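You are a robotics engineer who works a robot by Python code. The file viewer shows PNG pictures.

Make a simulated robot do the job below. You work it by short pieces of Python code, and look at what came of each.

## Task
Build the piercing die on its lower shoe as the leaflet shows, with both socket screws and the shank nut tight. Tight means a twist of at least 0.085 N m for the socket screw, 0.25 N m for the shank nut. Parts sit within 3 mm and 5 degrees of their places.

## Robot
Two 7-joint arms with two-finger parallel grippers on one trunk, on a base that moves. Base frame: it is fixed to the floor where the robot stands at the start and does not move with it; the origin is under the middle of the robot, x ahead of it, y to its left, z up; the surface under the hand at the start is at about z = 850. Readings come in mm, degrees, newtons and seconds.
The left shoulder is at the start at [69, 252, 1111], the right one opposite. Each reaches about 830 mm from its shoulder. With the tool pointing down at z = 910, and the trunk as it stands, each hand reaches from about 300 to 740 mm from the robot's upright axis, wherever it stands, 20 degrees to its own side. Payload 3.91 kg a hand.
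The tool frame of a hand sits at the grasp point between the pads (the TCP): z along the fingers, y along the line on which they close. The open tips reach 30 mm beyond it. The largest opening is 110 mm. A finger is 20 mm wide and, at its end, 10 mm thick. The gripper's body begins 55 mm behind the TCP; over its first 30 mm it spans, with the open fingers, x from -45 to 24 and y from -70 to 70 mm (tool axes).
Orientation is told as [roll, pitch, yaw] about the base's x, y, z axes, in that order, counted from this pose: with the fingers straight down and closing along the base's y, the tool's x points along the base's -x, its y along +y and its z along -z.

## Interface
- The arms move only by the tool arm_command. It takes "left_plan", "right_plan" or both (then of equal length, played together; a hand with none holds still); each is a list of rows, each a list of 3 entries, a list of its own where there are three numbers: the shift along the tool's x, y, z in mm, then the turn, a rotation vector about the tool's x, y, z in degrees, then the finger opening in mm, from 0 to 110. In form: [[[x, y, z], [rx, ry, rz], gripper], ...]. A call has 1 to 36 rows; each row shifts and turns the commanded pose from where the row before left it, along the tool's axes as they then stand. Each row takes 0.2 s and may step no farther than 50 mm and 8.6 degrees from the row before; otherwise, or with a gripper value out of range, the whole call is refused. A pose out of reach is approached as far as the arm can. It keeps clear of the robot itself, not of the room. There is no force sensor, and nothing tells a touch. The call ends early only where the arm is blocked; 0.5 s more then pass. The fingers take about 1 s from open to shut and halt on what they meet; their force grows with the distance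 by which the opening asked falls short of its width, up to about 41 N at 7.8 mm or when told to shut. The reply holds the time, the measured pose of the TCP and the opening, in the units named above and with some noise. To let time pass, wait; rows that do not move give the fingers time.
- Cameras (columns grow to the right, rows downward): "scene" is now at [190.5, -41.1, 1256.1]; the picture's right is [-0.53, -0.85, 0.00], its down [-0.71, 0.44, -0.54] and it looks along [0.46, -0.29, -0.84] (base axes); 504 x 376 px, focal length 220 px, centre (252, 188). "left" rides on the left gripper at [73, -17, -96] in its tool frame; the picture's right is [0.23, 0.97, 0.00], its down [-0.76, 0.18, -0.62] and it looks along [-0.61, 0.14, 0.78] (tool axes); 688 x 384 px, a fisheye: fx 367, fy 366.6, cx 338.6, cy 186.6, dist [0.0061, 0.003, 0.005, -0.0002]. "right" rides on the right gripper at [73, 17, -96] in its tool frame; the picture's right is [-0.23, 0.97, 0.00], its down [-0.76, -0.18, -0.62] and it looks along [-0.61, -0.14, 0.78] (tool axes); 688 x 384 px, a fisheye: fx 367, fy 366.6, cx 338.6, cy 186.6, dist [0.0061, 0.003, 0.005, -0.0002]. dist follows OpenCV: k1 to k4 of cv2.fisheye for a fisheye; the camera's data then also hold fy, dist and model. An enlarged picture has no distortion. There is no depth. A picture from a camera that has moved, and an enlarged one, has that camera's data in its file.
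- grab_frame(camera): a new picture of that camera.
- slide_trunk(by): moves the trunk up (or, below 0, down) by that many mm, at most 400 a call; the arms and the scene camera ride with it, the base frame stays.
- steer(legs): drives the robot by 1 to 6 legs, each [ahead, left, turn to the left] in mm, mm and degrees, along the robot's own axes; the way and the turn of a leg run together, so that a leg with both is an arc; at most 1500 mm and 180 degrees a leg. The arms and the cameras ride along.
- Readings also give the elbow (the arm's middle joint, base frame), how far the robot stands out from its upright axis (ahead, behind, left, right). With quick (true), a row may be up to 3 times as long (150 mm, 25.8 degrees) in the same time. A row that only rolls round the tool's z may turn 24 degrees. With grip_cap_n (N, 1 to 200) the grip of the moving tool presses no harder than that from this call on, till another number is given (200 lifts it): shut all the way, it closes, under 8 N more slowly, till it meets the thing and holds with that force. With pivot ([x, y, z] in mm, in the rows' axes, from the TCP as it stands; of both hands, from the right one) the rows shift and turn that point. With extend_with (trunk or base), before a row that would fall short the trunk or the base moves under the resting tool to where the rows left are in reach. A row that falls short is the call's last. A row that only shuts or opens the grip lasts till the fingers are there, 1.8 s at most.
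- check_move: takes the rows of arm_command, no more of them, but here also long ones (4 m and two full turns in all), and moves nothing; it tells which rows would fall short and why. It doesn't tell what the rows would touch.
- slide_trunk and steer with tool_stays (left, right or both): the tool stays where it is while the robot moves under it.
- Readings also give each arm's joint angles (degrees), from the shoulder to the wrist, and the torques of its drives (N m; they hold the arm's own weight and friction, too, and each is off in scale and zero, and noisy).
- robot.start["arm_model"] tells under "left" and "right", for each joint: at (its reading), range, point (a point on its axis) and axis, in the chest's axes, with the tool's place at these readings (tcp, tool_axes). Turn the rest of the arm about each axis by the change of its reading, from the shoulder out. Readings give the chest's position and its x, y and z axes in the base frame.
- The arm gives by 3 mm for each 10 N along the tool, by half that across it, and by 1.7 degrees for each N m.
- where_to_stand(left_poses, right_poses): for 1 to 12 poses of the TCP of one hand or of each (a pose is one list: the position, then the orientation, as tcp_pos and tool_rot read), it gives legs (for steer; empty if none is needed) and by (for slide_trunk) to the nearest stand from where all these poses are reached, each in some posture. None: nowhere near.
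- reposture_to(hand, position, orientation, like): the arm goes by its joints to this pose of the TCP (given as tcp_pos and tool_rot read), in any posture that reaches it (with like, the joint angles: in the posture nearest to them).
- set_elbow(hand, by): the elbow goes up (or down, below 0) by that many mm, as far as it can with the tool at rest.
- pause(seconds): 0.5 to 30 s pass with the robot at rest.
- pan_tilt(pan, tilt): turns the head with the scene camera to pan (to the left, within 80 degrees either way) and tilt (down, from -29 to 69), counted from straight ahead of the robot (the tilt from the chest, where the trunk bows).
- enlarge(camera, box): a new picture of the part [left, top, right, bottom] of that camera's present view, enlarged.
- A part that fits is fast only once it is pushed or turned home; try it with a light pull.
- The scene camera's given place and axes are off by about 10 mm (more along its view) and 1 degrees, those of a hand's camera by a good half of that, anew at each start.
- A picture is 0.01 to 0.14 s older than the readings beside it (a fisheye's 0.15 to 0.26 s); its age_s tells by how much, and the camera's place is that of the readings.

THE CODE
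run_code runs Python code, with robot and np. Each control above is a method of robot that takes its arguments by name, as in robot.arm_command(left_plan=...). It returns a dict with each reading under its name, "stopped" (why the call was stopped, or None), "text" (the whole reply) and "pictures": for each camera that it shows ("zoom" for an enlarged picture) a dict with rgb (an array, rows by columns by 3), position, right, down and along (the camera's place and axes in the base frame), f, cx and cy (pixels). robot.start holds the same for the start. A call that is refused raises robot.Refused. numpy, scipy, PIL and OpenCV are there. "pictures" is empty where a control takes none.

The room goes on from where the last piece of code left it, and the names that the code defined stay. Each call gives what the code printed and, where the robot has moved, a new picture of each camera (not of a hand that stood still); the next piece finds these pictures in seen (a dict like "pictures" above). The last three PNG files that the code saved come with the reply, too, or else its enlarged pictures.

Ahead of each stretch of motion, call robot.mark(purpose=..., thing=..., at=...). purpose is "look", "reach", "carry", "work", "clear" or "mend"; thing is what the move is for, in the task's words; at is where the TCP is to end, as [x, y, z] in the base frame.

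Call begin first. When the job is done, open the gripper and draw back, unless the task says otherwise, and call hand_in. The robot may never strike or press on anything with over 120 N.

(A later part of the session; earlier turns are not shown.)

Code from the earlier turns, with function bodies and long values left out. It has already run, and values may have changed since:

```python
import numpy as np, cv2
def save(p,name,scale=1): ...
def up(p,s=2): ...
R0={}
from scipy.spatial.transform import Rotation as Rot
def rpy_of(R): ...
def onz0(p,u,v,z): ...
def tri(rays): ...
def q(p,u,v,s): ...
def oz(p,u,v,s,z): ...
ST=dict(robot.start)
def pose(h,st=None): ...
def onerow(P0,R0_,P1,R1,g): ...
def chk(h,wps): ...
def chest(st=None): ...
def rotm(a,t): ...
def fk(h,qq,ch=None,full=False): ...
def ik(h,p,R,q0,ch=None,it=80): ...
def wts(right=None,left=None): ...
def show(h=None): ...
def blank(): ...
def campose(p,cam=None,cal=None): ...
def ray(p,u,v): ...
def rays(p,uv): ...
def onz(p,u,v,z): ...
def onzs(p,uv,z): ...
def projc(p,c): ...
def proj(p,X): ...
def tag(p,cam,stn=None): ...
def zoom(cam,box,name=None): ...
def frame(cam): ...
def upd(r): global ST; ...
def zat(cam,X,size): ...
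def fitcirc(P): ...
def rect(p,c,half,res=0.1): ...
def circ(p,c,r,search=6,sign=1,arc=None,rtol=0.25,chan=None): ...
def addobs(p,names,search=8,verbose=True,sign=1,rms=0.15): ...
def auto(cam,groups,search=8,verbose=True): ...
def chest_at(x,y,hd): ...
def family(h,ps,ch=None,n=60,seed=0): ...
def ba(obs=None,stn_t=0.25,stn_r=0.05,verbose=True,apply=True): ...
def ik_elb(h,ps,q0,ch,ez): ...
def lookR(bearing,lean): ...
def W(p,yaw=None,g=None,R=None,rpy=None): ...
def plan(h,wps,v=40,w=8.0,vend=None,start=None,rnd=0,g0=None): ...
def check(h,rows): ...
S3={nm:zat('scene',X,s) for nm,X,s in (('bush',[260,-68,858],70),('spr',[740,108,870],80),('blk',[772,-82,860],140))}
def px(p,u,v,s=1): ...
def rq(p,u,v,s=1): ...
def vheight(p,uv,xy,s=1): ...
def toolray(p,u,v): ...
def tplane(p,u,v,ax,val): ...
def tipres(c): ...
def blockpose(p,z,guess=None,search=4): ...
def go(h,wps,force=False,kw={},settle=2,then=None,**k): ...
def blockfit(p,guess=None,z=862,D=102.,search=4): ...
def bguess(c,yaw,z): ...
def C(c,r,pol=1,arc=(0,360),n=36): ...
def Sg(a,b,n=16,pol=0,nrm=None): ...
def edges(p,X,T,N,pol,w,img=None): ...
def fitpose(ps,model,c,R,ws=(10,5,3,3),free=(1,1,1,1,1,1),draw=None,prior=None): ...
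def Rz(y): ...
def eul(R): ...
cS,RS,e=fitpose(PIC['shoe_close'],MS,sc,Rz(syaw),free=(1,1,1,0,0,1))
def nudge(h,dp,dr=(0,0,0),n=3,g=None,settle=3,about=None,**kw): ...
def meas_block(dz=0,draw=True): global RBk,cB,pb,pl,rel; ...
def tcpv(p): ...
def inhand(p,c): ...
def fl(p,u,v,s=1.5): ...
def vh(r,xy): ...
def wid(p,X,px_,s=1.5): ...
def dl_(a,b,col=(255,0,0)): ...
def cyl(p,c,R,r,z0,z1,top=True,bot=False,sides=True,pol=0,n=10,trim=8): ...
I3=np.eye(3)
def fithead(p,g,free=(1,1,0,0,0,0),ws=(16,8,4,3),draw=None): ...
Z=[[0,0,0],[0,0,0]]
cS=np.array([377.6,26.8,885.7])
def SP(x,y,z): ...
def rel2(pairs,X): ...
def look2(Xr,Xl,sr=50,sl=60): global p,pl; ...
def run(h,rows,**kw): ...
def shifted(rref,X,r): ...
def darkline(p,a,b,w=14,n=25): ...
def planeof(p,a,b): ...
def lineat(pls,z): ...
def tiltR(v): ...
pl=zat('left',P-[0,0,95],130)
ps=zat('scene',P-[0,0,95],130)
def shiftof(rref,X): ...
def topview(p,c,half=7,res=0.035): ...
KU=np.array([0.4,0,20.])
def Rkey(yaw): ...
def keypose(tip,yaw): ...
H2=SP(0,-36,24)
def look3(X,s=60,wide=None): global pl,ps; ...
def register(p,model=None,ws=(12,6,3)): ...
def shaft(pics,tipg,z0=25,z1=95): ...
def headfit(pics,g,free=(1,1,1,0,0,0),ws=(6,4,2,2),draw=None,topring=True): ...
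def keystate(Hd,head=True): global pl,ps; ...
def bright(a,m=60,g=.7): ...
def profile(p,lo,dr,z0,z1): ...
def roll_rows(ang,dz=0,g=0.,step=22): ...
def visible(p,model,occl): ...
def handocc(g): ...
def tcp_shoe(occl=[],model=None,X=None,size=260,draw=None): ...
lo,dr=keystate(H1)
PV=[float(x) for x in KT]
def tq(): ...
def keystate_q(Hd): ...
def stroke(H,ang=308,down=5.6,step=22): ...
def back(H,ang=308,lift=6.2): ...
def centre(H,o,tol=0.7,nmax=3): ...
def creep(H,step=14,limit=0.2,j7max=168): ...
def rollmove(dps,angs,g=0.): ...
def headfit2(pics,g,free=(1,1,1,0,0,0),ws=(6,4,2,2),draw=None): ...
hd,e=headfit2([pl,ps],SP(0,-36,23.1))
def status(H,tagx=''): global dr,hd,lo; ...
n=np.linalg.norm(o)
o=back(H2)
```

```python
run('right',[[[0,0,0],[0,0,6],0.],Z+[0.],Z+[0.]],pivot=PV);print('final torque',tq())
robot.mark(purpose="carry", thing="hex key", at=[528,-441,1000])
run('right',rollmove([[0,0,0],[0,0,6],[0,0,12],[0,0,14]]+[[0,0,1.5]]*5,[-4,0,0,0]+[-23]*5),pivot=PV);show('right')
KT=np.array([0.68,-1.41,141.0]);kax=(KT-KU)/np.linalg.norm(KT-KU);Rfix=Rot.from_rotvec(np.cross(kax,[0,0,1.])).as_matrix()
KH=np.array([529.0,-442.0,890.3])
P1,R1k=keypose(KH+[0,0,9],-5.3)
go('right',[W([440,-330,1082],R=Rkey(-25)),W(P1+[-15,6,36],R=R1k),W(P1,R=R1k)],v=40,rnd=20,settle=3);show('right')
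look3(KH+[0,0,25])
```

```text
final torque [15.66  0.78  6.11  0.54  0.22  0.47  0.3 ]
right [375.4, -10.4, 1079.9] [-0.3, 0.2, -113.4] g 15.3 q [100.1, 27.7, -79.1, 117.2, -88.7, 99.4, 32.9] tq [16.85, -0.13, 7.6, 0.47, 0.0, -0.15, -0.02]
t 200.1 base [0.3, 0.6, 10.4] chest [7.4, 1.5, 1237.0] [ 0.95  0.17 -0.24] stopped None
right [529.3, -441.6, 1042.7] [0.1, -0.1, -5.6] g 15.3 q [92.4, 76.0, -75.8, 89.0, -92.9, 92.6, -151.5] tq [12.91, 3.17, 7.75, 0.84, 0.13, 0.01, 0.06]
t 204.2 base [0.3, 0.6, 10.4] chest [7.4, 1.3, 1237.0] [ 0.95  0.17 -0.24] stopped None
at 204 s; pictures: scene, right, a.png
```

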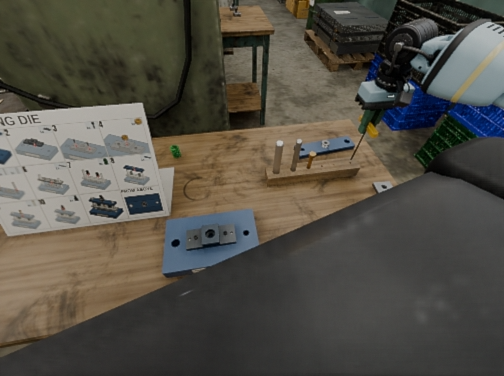

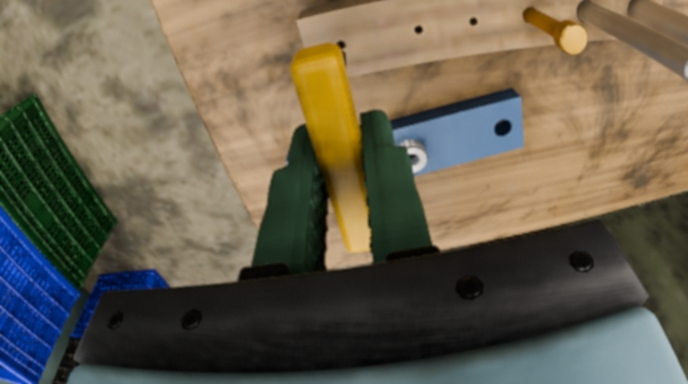

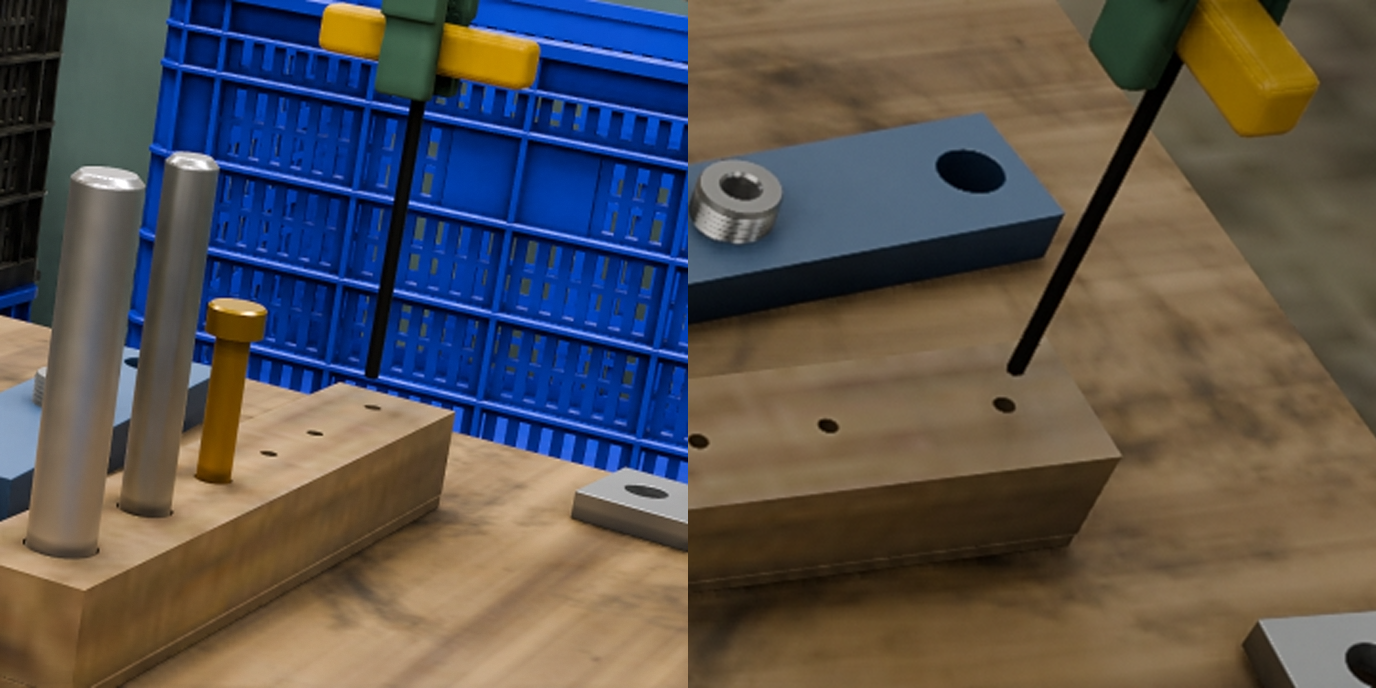

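```python
RR=Rz(-4.75);MRK=[C([0,0,0],3.1,n=24),C([0,55,0],3.0,n=24),C([0,95,0],3.0,n=24)]
def reg_at(p,model,c0,R0_,ws=(8,4,2)):
    c,_,e=fitpose(p,model,c0,R0_,ws=ws,free=(1,1,1,0,0,0),prior=[1,1,1,1,1,1]);p['position']=np.array(p['position'],float)+(c0-c);return c0-c,e
def keyrack(mod=MRK):
    look3(KH+[0,0,25]);r=[reg_at(pp,mod,KH,RR) for pp in(pl,ps)]
    P,R=pose('right');lo,dr=shaft([pl,ps],P+R@KT,z0=max(6,897-(P+R@KT)[2]),z1=95);print(r,'off',lo-KH,'tilt',np.degrees(dr)[:2],tq());return (lo-KH)
o=keyrack();n=np.linalg.norm(o[:2])
nudge('right',np.r_[-o[:2]*max(n-0.3,0)/n,-(o[2]-1.0)],n=2);o=keyrack()
```

```text
[(array([ 0.58, -0.12,  0.27]), 0.16397878617116227), (array([ 0.08,  0.93, -0.02]), 0.41145678547176645)] off [ 2.61 -0.25 11.4 ] tilt [-0.31 -0.09] [12.91  3.17  7.75  0.84  0.13  0.01  0.06]
[(array([ 0.52, -0.19,  0.18]), 0.20579711271311962), (array([-0.03,  0.86, -0.35]), 0.37870499969856714)] off [ 0.84  0.56 -1.71] tilt [-0.39 -0.29] [13.24  3.04  7.76  0.6   0.1   0.    0.01]
at 205 s; pictures: scene, right, a.png
```

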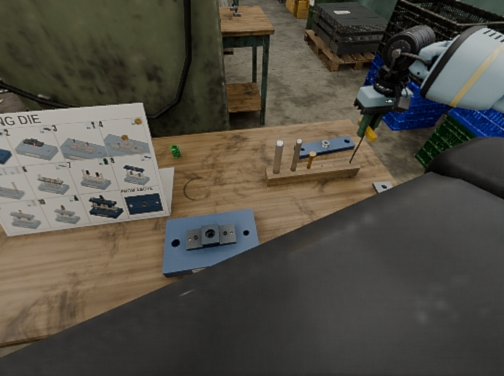

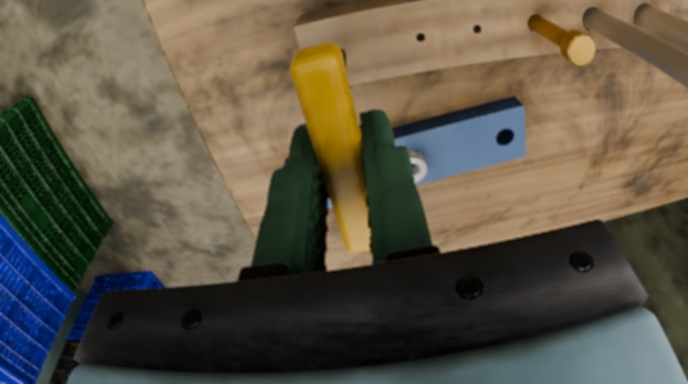

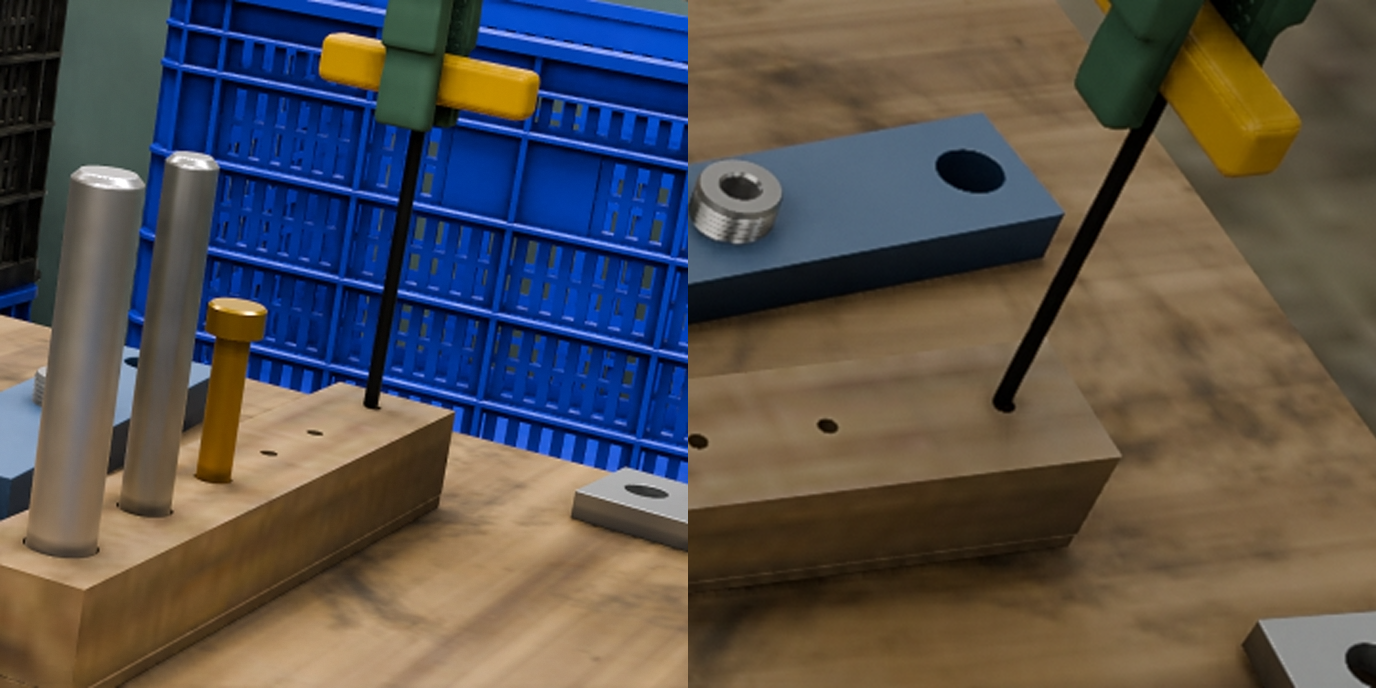

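```python
nudge('right',[-0.6,-0.4,0],n=1,settle=3);o=keyrack();show('right')
if np.linalg.norm(o[:2])<0.7:
    nudge('right',[0,0,-4],n=2);o=keyrack();show('right')
```

```text
[(array([ 0.63, -0.16,  0.2 ]), 0.2444228983374337), (array([ 0.12,  0.84, -0.45]), 0.4087176477067679)] off [-0.52  0.12 -0.41] tilt [-0.34 -0.38] [12.48  2.93  7.72  0.63  0.1  -0.01  0.01]
right [526.2, -442.7, 1030.9] [0.4, -0.2, -5.2] g 15.3 q [91.0, 76.6, -76.2, 89.6, -92.8, 90.8, -151.8] tq [12.48, 2.93, 7.72, 0.63, 0.1, -0.01, 0.01]
t 206.2 base [0.3, 0.6, 10.4] chest [7.5, 1.3, 1237.0] [ 0.95  0.17 -0.24] stopped None
[(array([ 0.68, -0.2 ,  0.16]), 0.27883223432291604), (array([ 0.  ,  1.02, -0.26]), 0.4310449358347537)] off [-0.19  0.69 -5.01] tilt [-0.38 -0.39] [12.38  2.79  7.75  0.6   0.09  0.    0.02]
right [526.4, -441.4, 1026.3] [0.4, -0.3, -5.2] g 15.3 q [90.6, 76.5, -76.3, 89.6, -92.9, 90.3, -151.7] tq [12.38, 2.79, 7.75, 0.6, 0.09, 0.0, 0.02]
t 207.3 base [0.3, 0.6, 10.4] chest [7.4, 1.3, 1237.0] [ 0.95  0.17 -0.24] stopped None
at 207 s; pictures: scene, right, a.png
```

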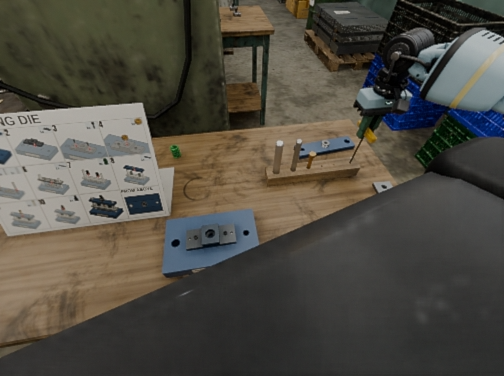

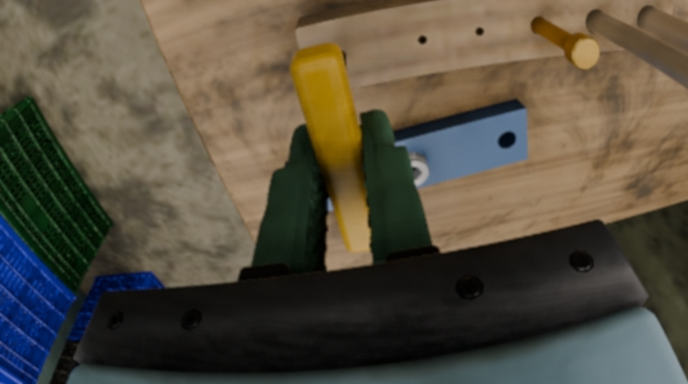

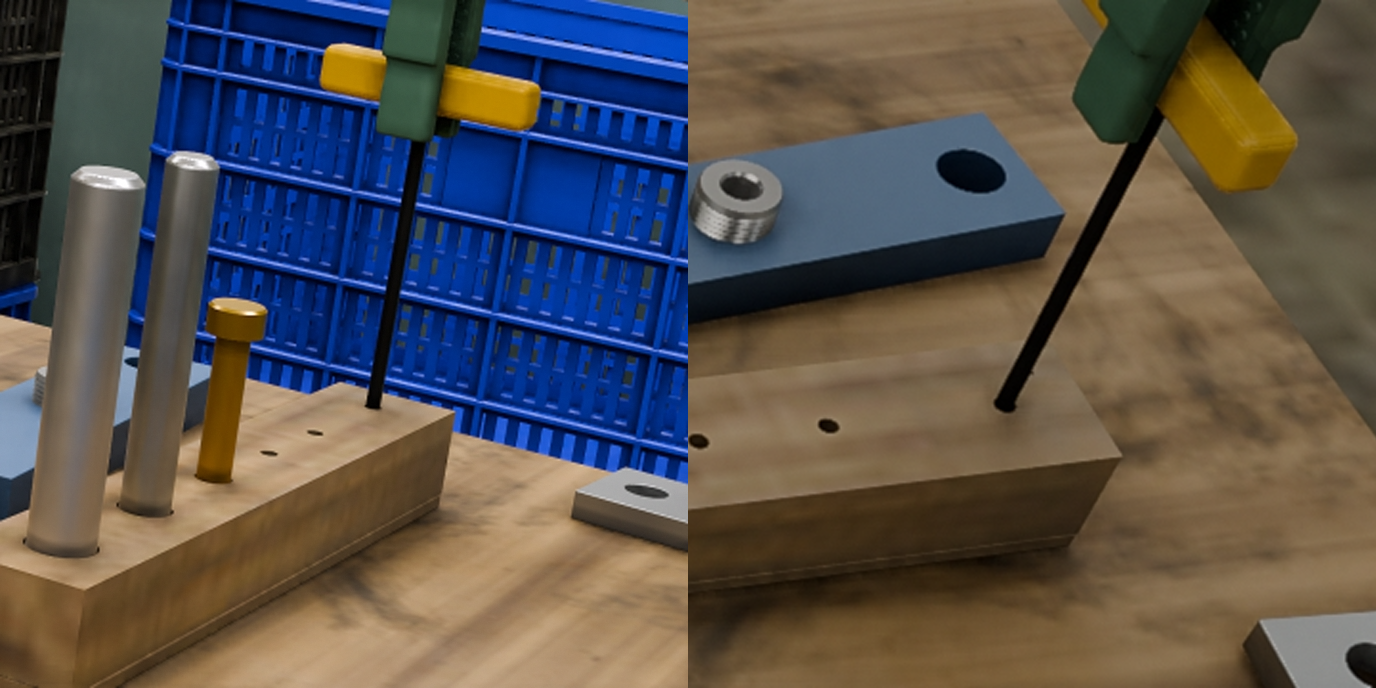

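```python
nudge('right',[0.1,-0.3,-29.4],n=4,settle=1);show('right')
robot.mark(purpose="clear", thing="hex key", at=[526,-441,1050])
run('right',[Z+[38.]])
pl=zat('left',[260,-68,857],60);p=zat('left',KH+[0,0,55],130)
save(np.ascontiguousarray(np.concatenate([pl['rgb'][::-1,::-1],p['rgb'][::-1,::-1]],1)),'a.png')
f=circ(S3['bush'],[260,-68,862],6.2,6);print(f);f2=circ(R0['shoe'],[260,-68,862],6.2,8);print(f2)
for yaw in(-5,-30,-50): print(yaw,chk('right',[[420,-300,1050,0,0,yaw],[260,-68,1000,0,0,yaw],[260,-68,884,0,0,yaw],[260,-68,990,0,0,yaw],[378,27,990,0,0,yaw],[378,27,940,0,0,yaw]]))
```

```text
right [526.3, -441.6, 996.9] [0.3, -0.2, -5.0] g 15.3 q [87.4, 76.3, -77.4, 89.3, -93.7, 86.0, -151.7] tq [12.34, 4.69, 7.59, 0.72, 0.19, -0.04, -0.02]
t 208.5 base [0.3, 0.6, 10.4] chest [7.5, 1.2, 1237.0] [ 0.95  0.17 -0.24] stopped None
{'c': array([259.34, -67.81, 862.  ]), 'r': np.float64(6.116163766944221), 'rms': 0.027452507874657507, 'n': np.float64(0.9722222222222222), 'con': 9.452979632981311, 'd': array([0.23, 0.57, 0.79])}
{'c': array([259.59, -68.74, 862.  ]), 'r': np.float64(6.08250805442496), 'rms': 0.02840006672029745, 'n': np.float64(0.9722222222222222), 'con': 3.9171691227192245, 'd': array([ 0.33, -0.68,  0.65])}
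-5 every row is in reach
-30 every row is in reach
-50 every row is in reach
at 209 s; pictures: scene, right, a.png
```

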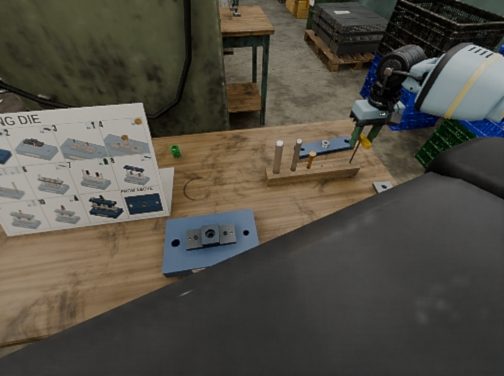

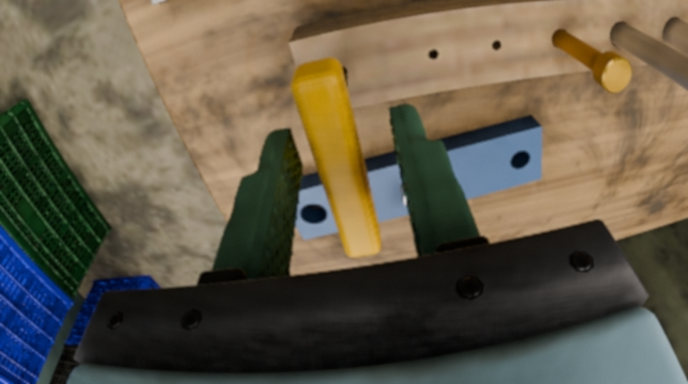

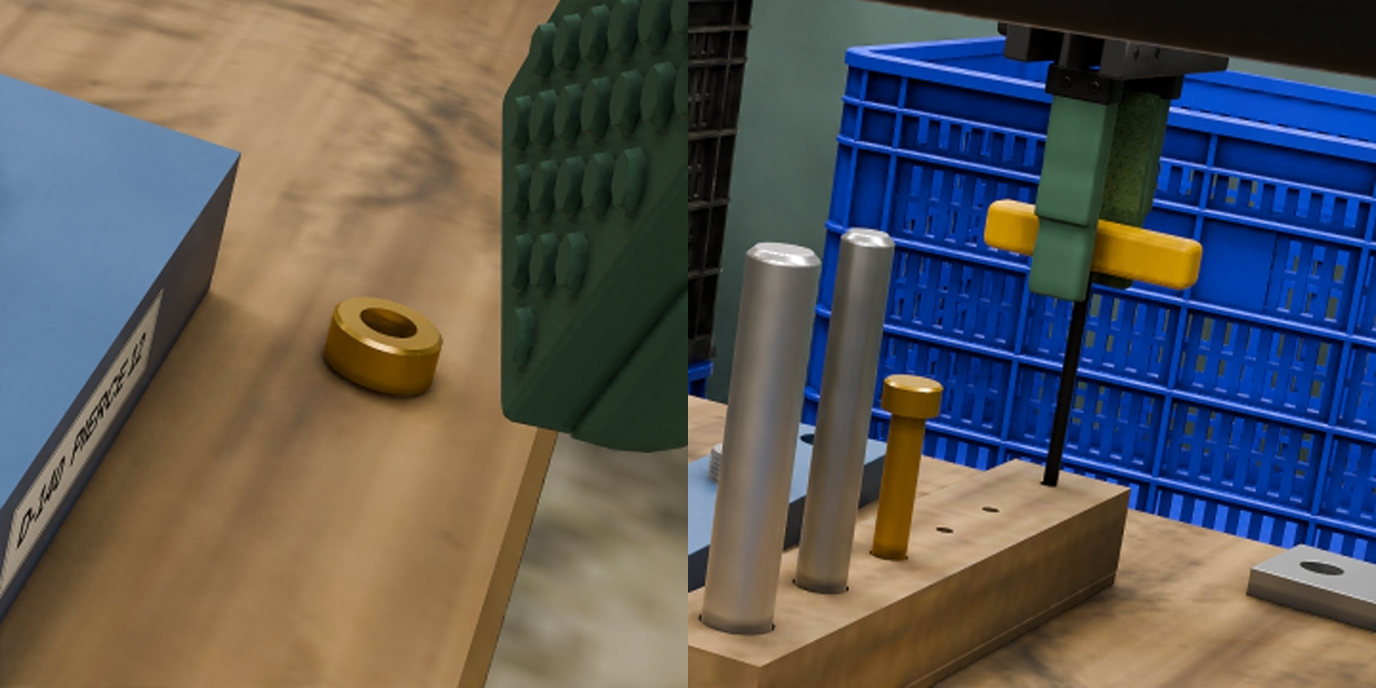

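```python
bu=np.array([259.5,-68.2,862.2])
robot.mark(purpose="reach", thing="die bush", at=[259.5,-68,885])
P,R=pose('right')
go('right',[W(P+[0,0,62],-5,38),W([420,-300,1050],-5,38),W(bu+[4,-6,110],-5,40),W(bu+[0,0,50],-5,40)],v=42,rnd=22,settle=3);show('right');print(ST['right_elbow'])
p=zat('right',bu,70);f=circ(p,bu,6.15,5);print(f)
def fitbush(p,g,free=(1,1,1,0,0,0),draw=None,R=I3):
    return fitpose(p,[C([0,0,0],6.15,1)]+cyl(p,g,R,12,-11,-1,top=True,sides=False),g,R,ws=(8,4,3),free=free,draw=draw)
print(fitbush(p,f['c'],draw='a.png'),tcpv(p)[0])
```

```text
right [262.4, -69.1, 912.8] [-0.2, 0.1, -5.4] g 39.0 q [76.9, 35.5, -93.7, 137.2, -118.9, 93.2, -62.6] tq [12.96, 0.96, 5.37, 3.82, 0.12, -0.04, -0.01]
t 213.1 base [0.3, 0.6, 10.4] chest [7.0, 1.2, 1237.5] [ 0.95  0.17 -0.24] stopped None
[353.2, -362.3, 1100.7]
{'c': array([258.16, -68.18, 862.2 ]), 'r': np.float64(6.153894050116967), 'rms': 0.009259504697242788, 'n': np.float64(0.9861111111111112), 'con': 21.11178469477784, 'd': array([ 0.01, -0.22,  0.97])}
(array([260.27, -68.77, 857.23]), array([[1., 0., 0.],
       [0., 1., 0.],
       [0., 0., 1.]]), 1.4245413918732226) [263.69 -69.41 912.61]
at 213 s; pictures: scene, right, a.png
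```

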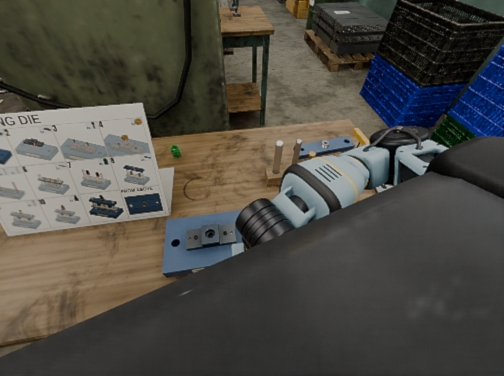

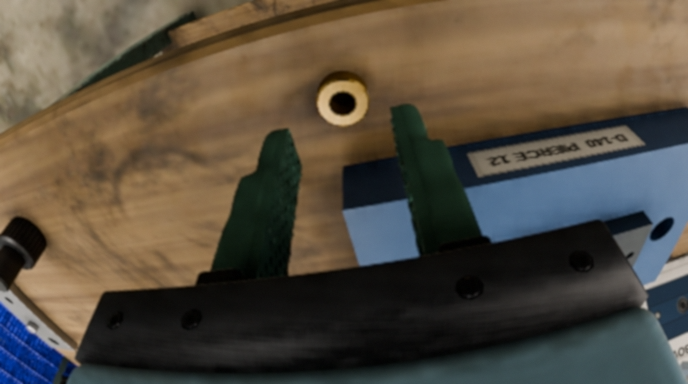

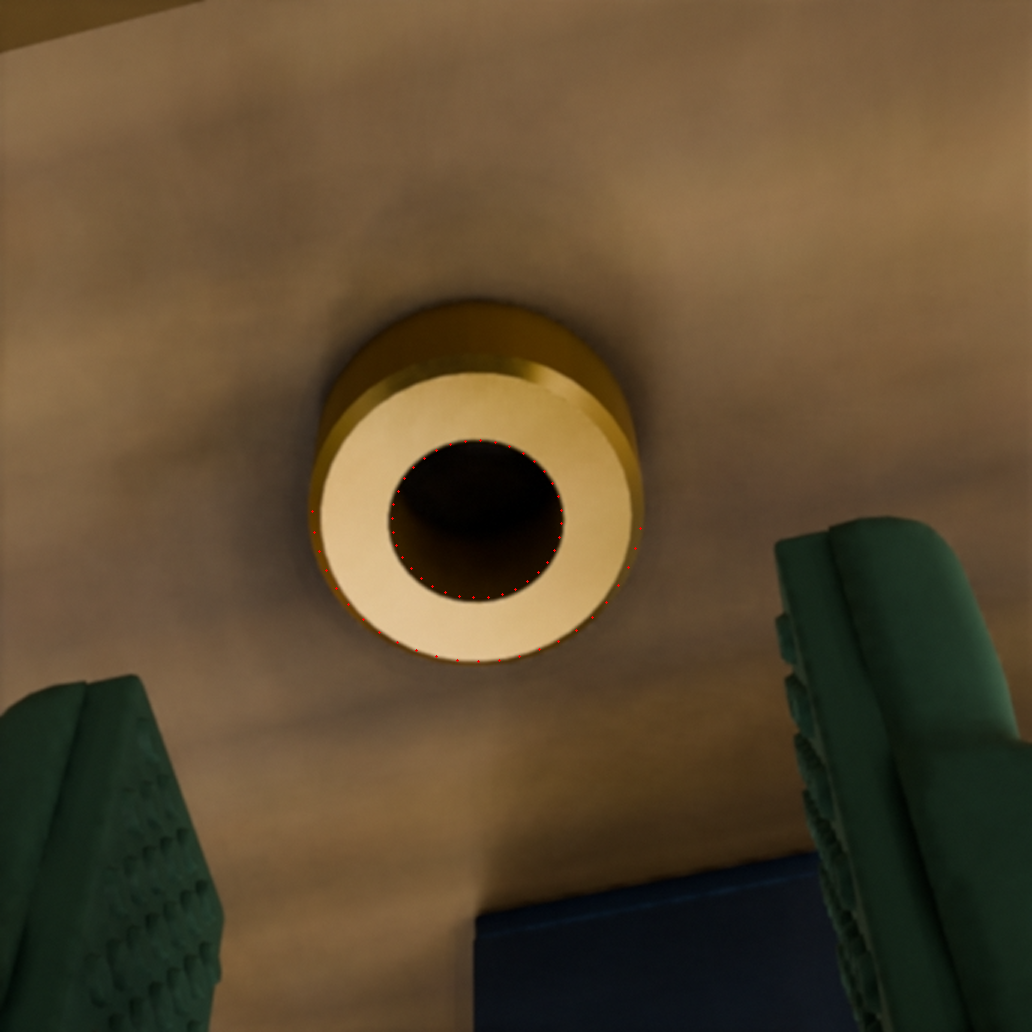

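```python
Pv,Rv=tcpv(p);d=np.array([258.3,-68.2,885.0])-Pv;P,R=pose('right')
go('right',[W(P+[d[0],d[1],d[2]*.5],g=36),W(P+d)],v=10,rnd=3,settle=3);show('right')
p=zat('right',bu,70);f=circ(p,bu,6.15,4);print(f,inhand(p,f['c']))
pl=zat('left',bu,60);save(np.ascontiguousarray(np.concatenate([p['rgb'],pl['rgb'][::-1,::-1]],1)),'a.png')
```

```text
right [255.4, -65.7, 885.8] [0.0, 0.1, -5.3] g 36.1 q [74.1, 34.7, -96.4, 135.0, -123.6, 91.3, -62.9] tq [11.9, 0.71, 5.29, 4.17, 0.1, -0.03, 0.01]
t 214.4 base [0.3, 0.6, 10.4] chest [7.0, 1.3, 1237.4] [ 0.95  0.17 -0.24] stopped None
{'c': array([258.91, -67.69, 862.2 ]), 'r': np.float64(6.2213190045354585), 'rms': 0.009704403279951243, 'n': np.float64(1.0), 'con': 22.398055492683927, 'd': array([ 0.01, -0.1 ,  0.99])} [-1.45 -1.56 25.44]
at 214 s; pictures: scene, right, a.png
```

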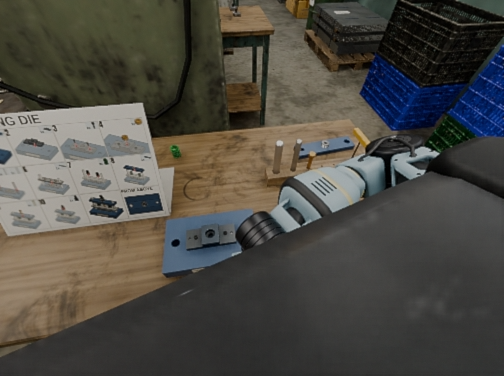

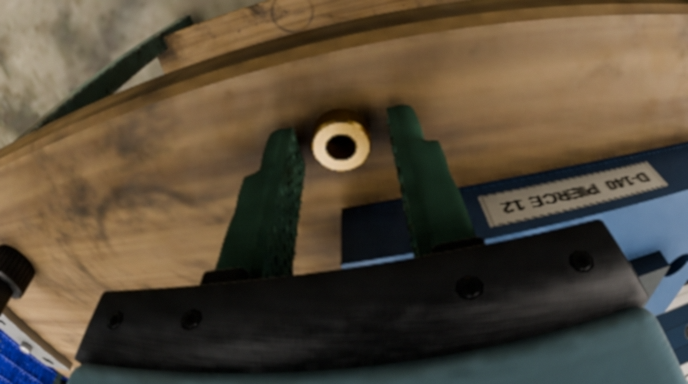

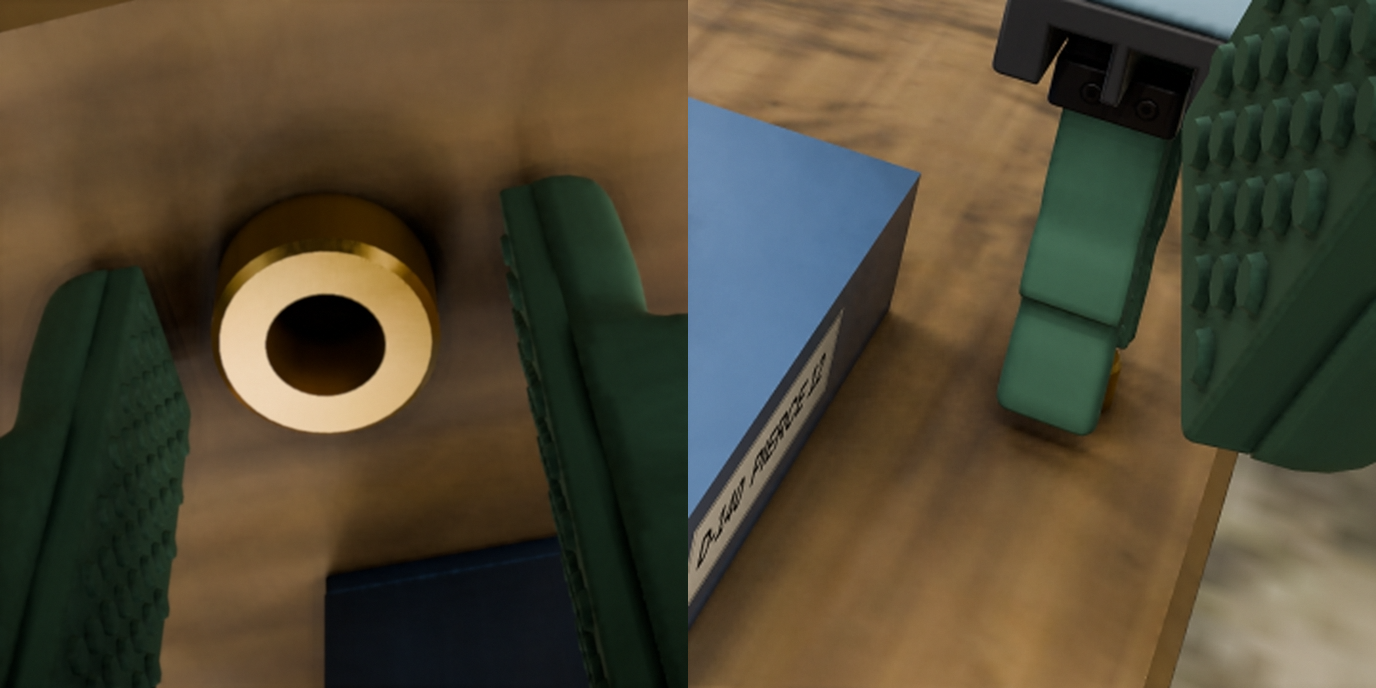

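```python
nudge('right',[0.4,-0.7,-1.5],n=1,settle=1);run('right',[Z+[18.],Z+[18.],Z+[18.]]);show('right')
p=zat('right',bu,70);pB0=p;f=circ(p,bu,6.2,4);print(f['r'],inhand(p,f['c']))
robot.mark(purpose="carry", thing="die bush", at=[377.6,26.8,940])
P,R=pose('right');go('right',[W(P+[0,0,12])],v=6,settle=3);show('right')
p=zat('right',bu+[0,0,12],70);f=circ(p,bu+[0,0,12],6.2,4);print(f['r'],inhand(p,f['c']));save(p,'a.png')
```

```text
right [258.0, -66.5, 884.9] [0.0, 0.1, -5.3] g 23.0 q [74.1, 34.8, -96.5, 134.8, -123.7, 91.1, -63.1] tq [12.2, 0.41, 5.13, 3.96, 0.09, -0.04, 0.01]
t 215.9 base [0.3, 0.6, 10.4] chest [7.0, 1.3, 1237.4] [ 0.95  0.17 -0.24] stopped None
6.1795218235833 [ 0.   -0.03 23.58]
right [258.2, -67.2, 897.5] [0.0, 0.1, -5.3] g 23.0 q [75.2, 35.0, -95.3, 136.2, -121.8, 92.3, -62.6] tq [12.36, -0.04, 5.21, 3.64, 0.06, -0.1, 0.0]
t 217.0 base [0.3, 0.6, 10.4] chest [7.1, 1.3, 1237.4] [ 0.95  0.17 -0.24] stopped None
6.191098707599894 [ 0.11  0.01 23.38]
at 217 s; pictures: scene, right, a.png
```

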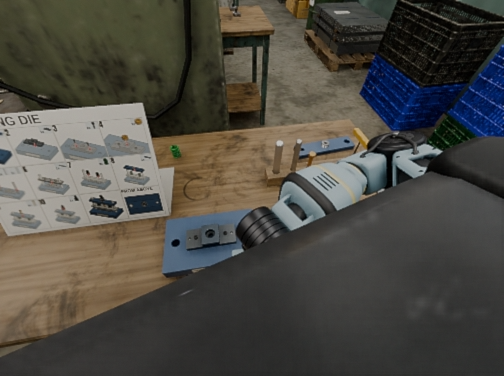

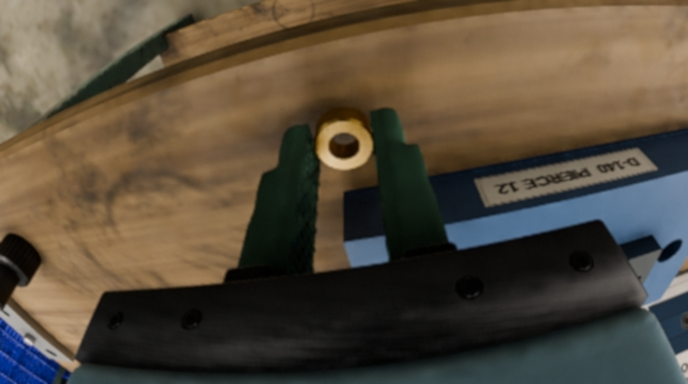

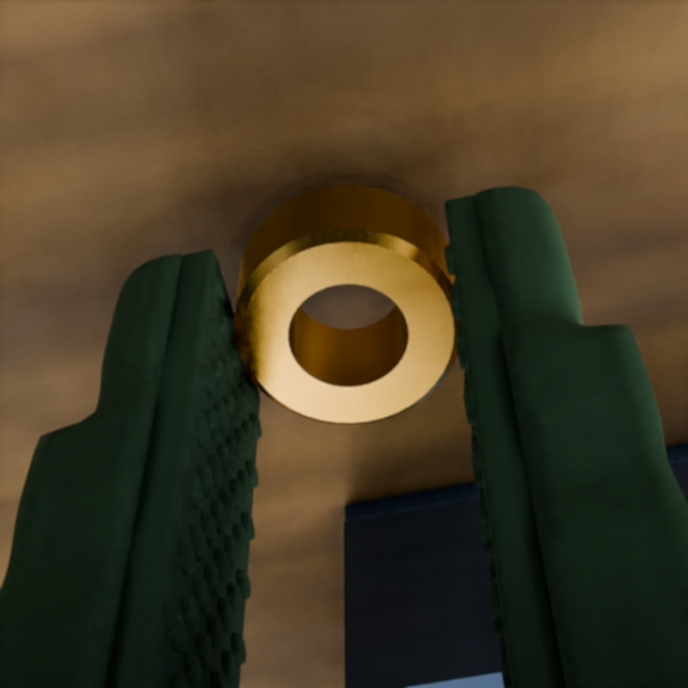

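```python
BH=np.array([0.05,0,23.5])
P,R=pose('right');tg=SP(0,0,24+4+35.5)
go('right',[W(P+[4,3,60]),W(tg+[-25,-20,22]),W(tg,-5)],v=28,rnd=15,settle=3);show('right')
def meas_bush():
    global p,pl
    Pv,Rv,e,pw=tcp_shoe([([-13,-13,22],[13,13,37])],size=190)
    p=zat('right',SP(0,0,32),70);Pc,Rc=tcpv(p);f=circ(p,Pc+Rc@BH,6.19,2);ih=inhand(p,f['c'])
    b=Pv+Rv@(ih+[0,0,12]);print('bush bottom - pocket',RS.T@(b-SP(0,0,24)),'tilt',rpy_of(Rv),'e',e,'r',f['r'],'inhand',ih,tq())
    pl=zat('left',SP(0,0,28),60);save(np.ascontiguousarray(np.concatenate([p['rgb'],pl['rgb'][::-1,::-1]],1)),'a.png')
    return b-SP(0,0,24)
o=meas_bush()
```

```text
right [377.7, 25.9, 950.1] [0.0, 0.0, -5.0] g 23.0 q [84.9, 21.6, -85.6, 109.6, -107.6, 93.2, -77.9] tq [16.33, -1.51, 6.95, 2.15, 0.02, -0.14, 0.06]
t 219.7 base [0.3, 0.6, 10.4] chest [7.1, 1.2, 1237.4] [ 0.95  0.17 -0.24] stopped None
bush bottom - pocket [ 0.04 -1.13  4.72] tilt [ 0.19 -0.17 -4.81] e 0.6380292198758364 r 6.194225635817847 inhand [ 0.02  0.   23.5 ] [16.33 -1.51  6.95  2.15  0.02 -0.14  0.06]
at 220 s; pictures: scene, right, a.png
```

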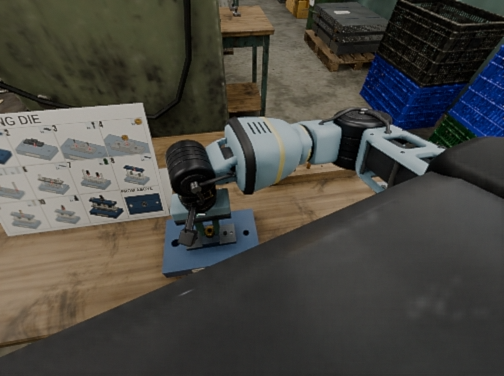

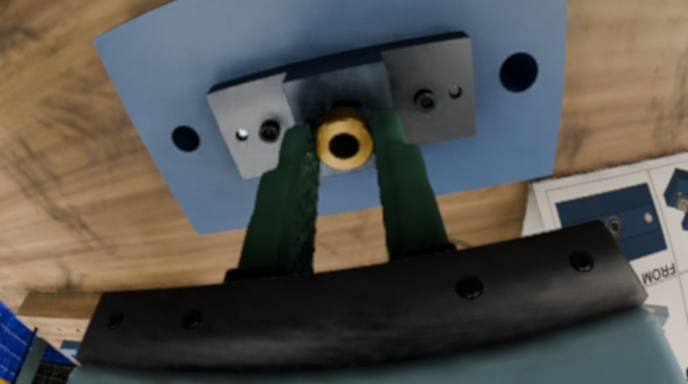

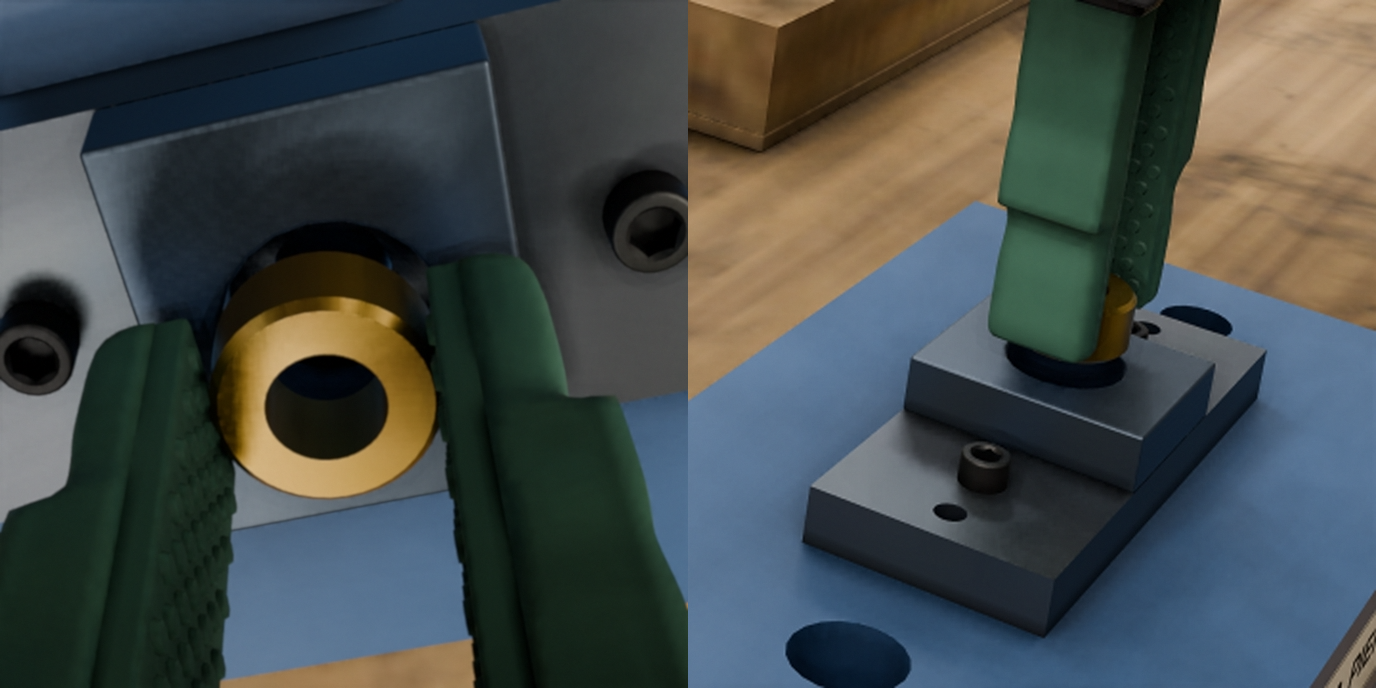

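```python
nudge('right',[-o[0],-o[1]*.85,-(o[2]-0.6)],n=2);o=meas_bush()
if np.linalg.norm(o[:2])<0.9:
    nudge('right',[-o[0]*.4,-o[1]*.4,-(o[2]+4.2)],n=3);o=meas_bush()
```

```text
bush bottom - pocket [-0.59  0.31  0.4 ] tilt [ 0.07 -0.18 -4.94] e 0.662996039286347 r 6.185716102048922 inhand [ 0.08 -0.03 23.5 ] [16.98 -1.39  7.24  2.4   0.11 -0.03  0.02]
bush bottom - pocket [-0.15  0.04 -4.1 ] tilt [ 0.13 -0.09 -4.86] e 0.7159179731684229 r 6.187985340761831 inhand [ 0.03 -0.01 23.5 ] [17.35  0.19  7.48  1.7  -0.37  0.1   0.  ]
at 222 s; pictures: scene, right, a.png
```

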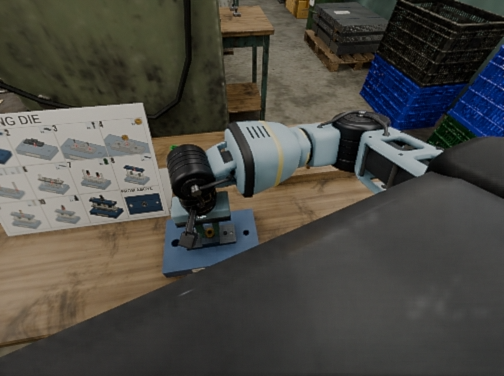

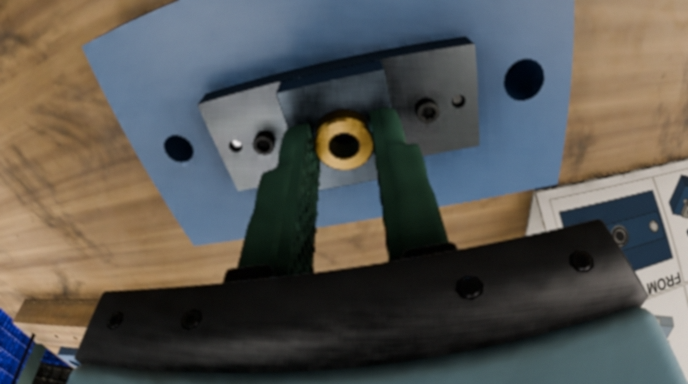

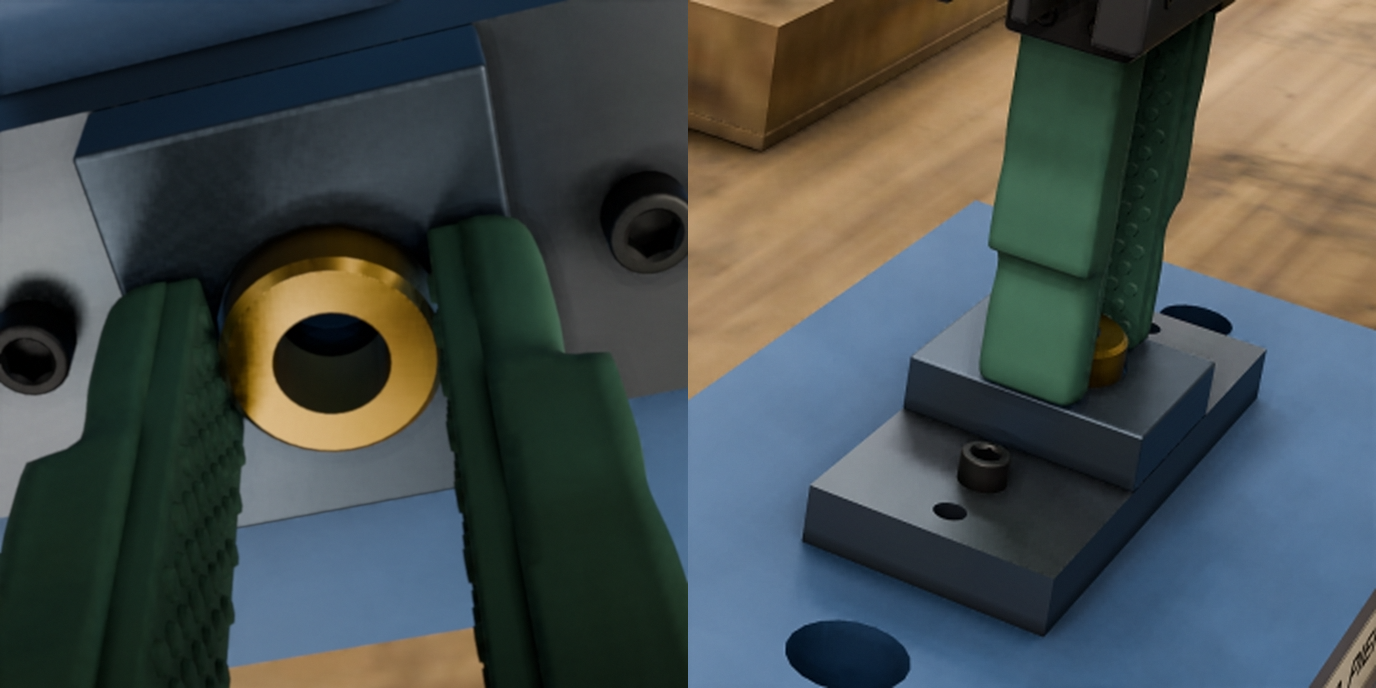

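```python
run('right',[Z+[34.]]*4)
p=zat('right',SP(0,0,26),70);pl=zat('left',SP(0,0,28),60);ps=zat('scene',SP(0,0,28),60)
save(np.ascontiguousarray(np.concatenate([p['rgb'],pl['rgb'][::-1,::-1]],1)),'a.png')
```

```text
at 223 s; pictures: scene, right, a.png
```

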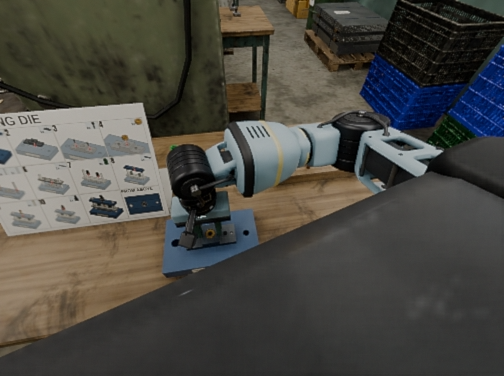

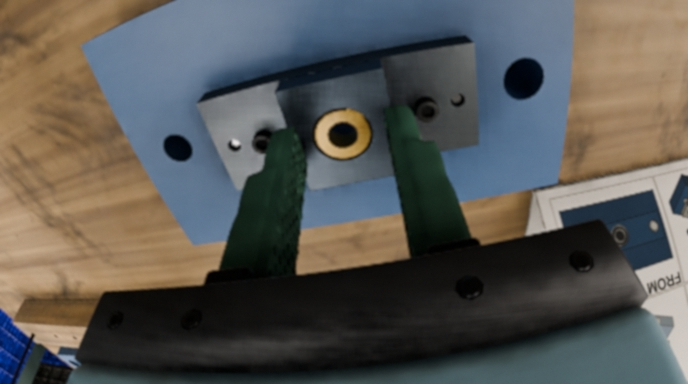

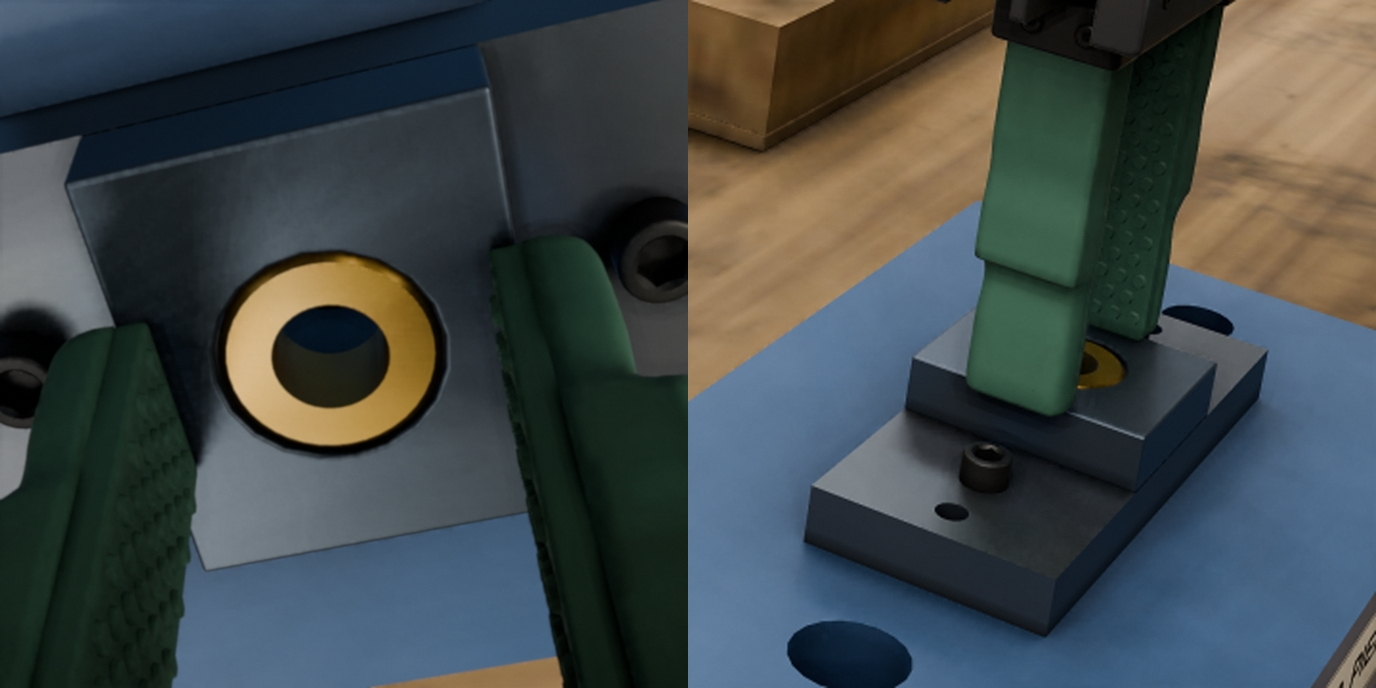

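```python
pT=np.array([550.3,-198.5,1005.]);pS=np.array([545.7,-253.5,1005.])
robot.mark(purpose="reach", thing="thick guide pillar", at=[550,-198.5,992])
P,R=pose('right')
go('right',[W(P+[0,0,50],g=36),W([490,-125,1065],-5,40),W(pT+[-4,4,62]),W(pT+[0,0,44],-5,40)],v=42,rnd=18,settle=3);show('right');print(ST['right_elbow'])
p=zat('right',pT+[0,-20,-10],110);save(up(p,1.5),'a.png')
print(circ(p,pT,8.8,5,-1),circ(p,pS,6.4,5,-1),tcpv(p)[0])
```

```text
right [549.2, -199.6, 1049.2] [0.2, -0.2, -4.9] g 40.4 q [93.5, 49.1, -74.2, 94.3, -96.3, 97.9, -121.0] tq [18.38, 1.43, 7.48, 1.42, 0.06, -0.03, 0.06]
t 226.2 base [0.3, 0.6, 10.4] chest [7.0, 1.3, 1237.4] [ 0.95  0.17 -0.24] stopped None
[346.8, -431.2, 1198.9]
{'c': array([ 549.32, -197.46, 1005.  ]), 'r': np.float64(8.723468589491207), 'rms': 0.16952414055810494, 'n': np.float64(1.0), 'con': 10.171430855129245, 'd': array([ 0.02, -0.19,  0.98])} {'c': array([ 544.95, -252.58, 1005.  ]), 'r': np.float64(6.059618130843629), 'rms': 0.05782508889614776, 'n': np.float64(0.8055555555555556), 'con': 9.032865264575108, 'd': array([-0.29, -0.12,  0.95])} [ 551.15 -198.98 1049.51]
at 226 s; pictures: scene, right, a.png
```

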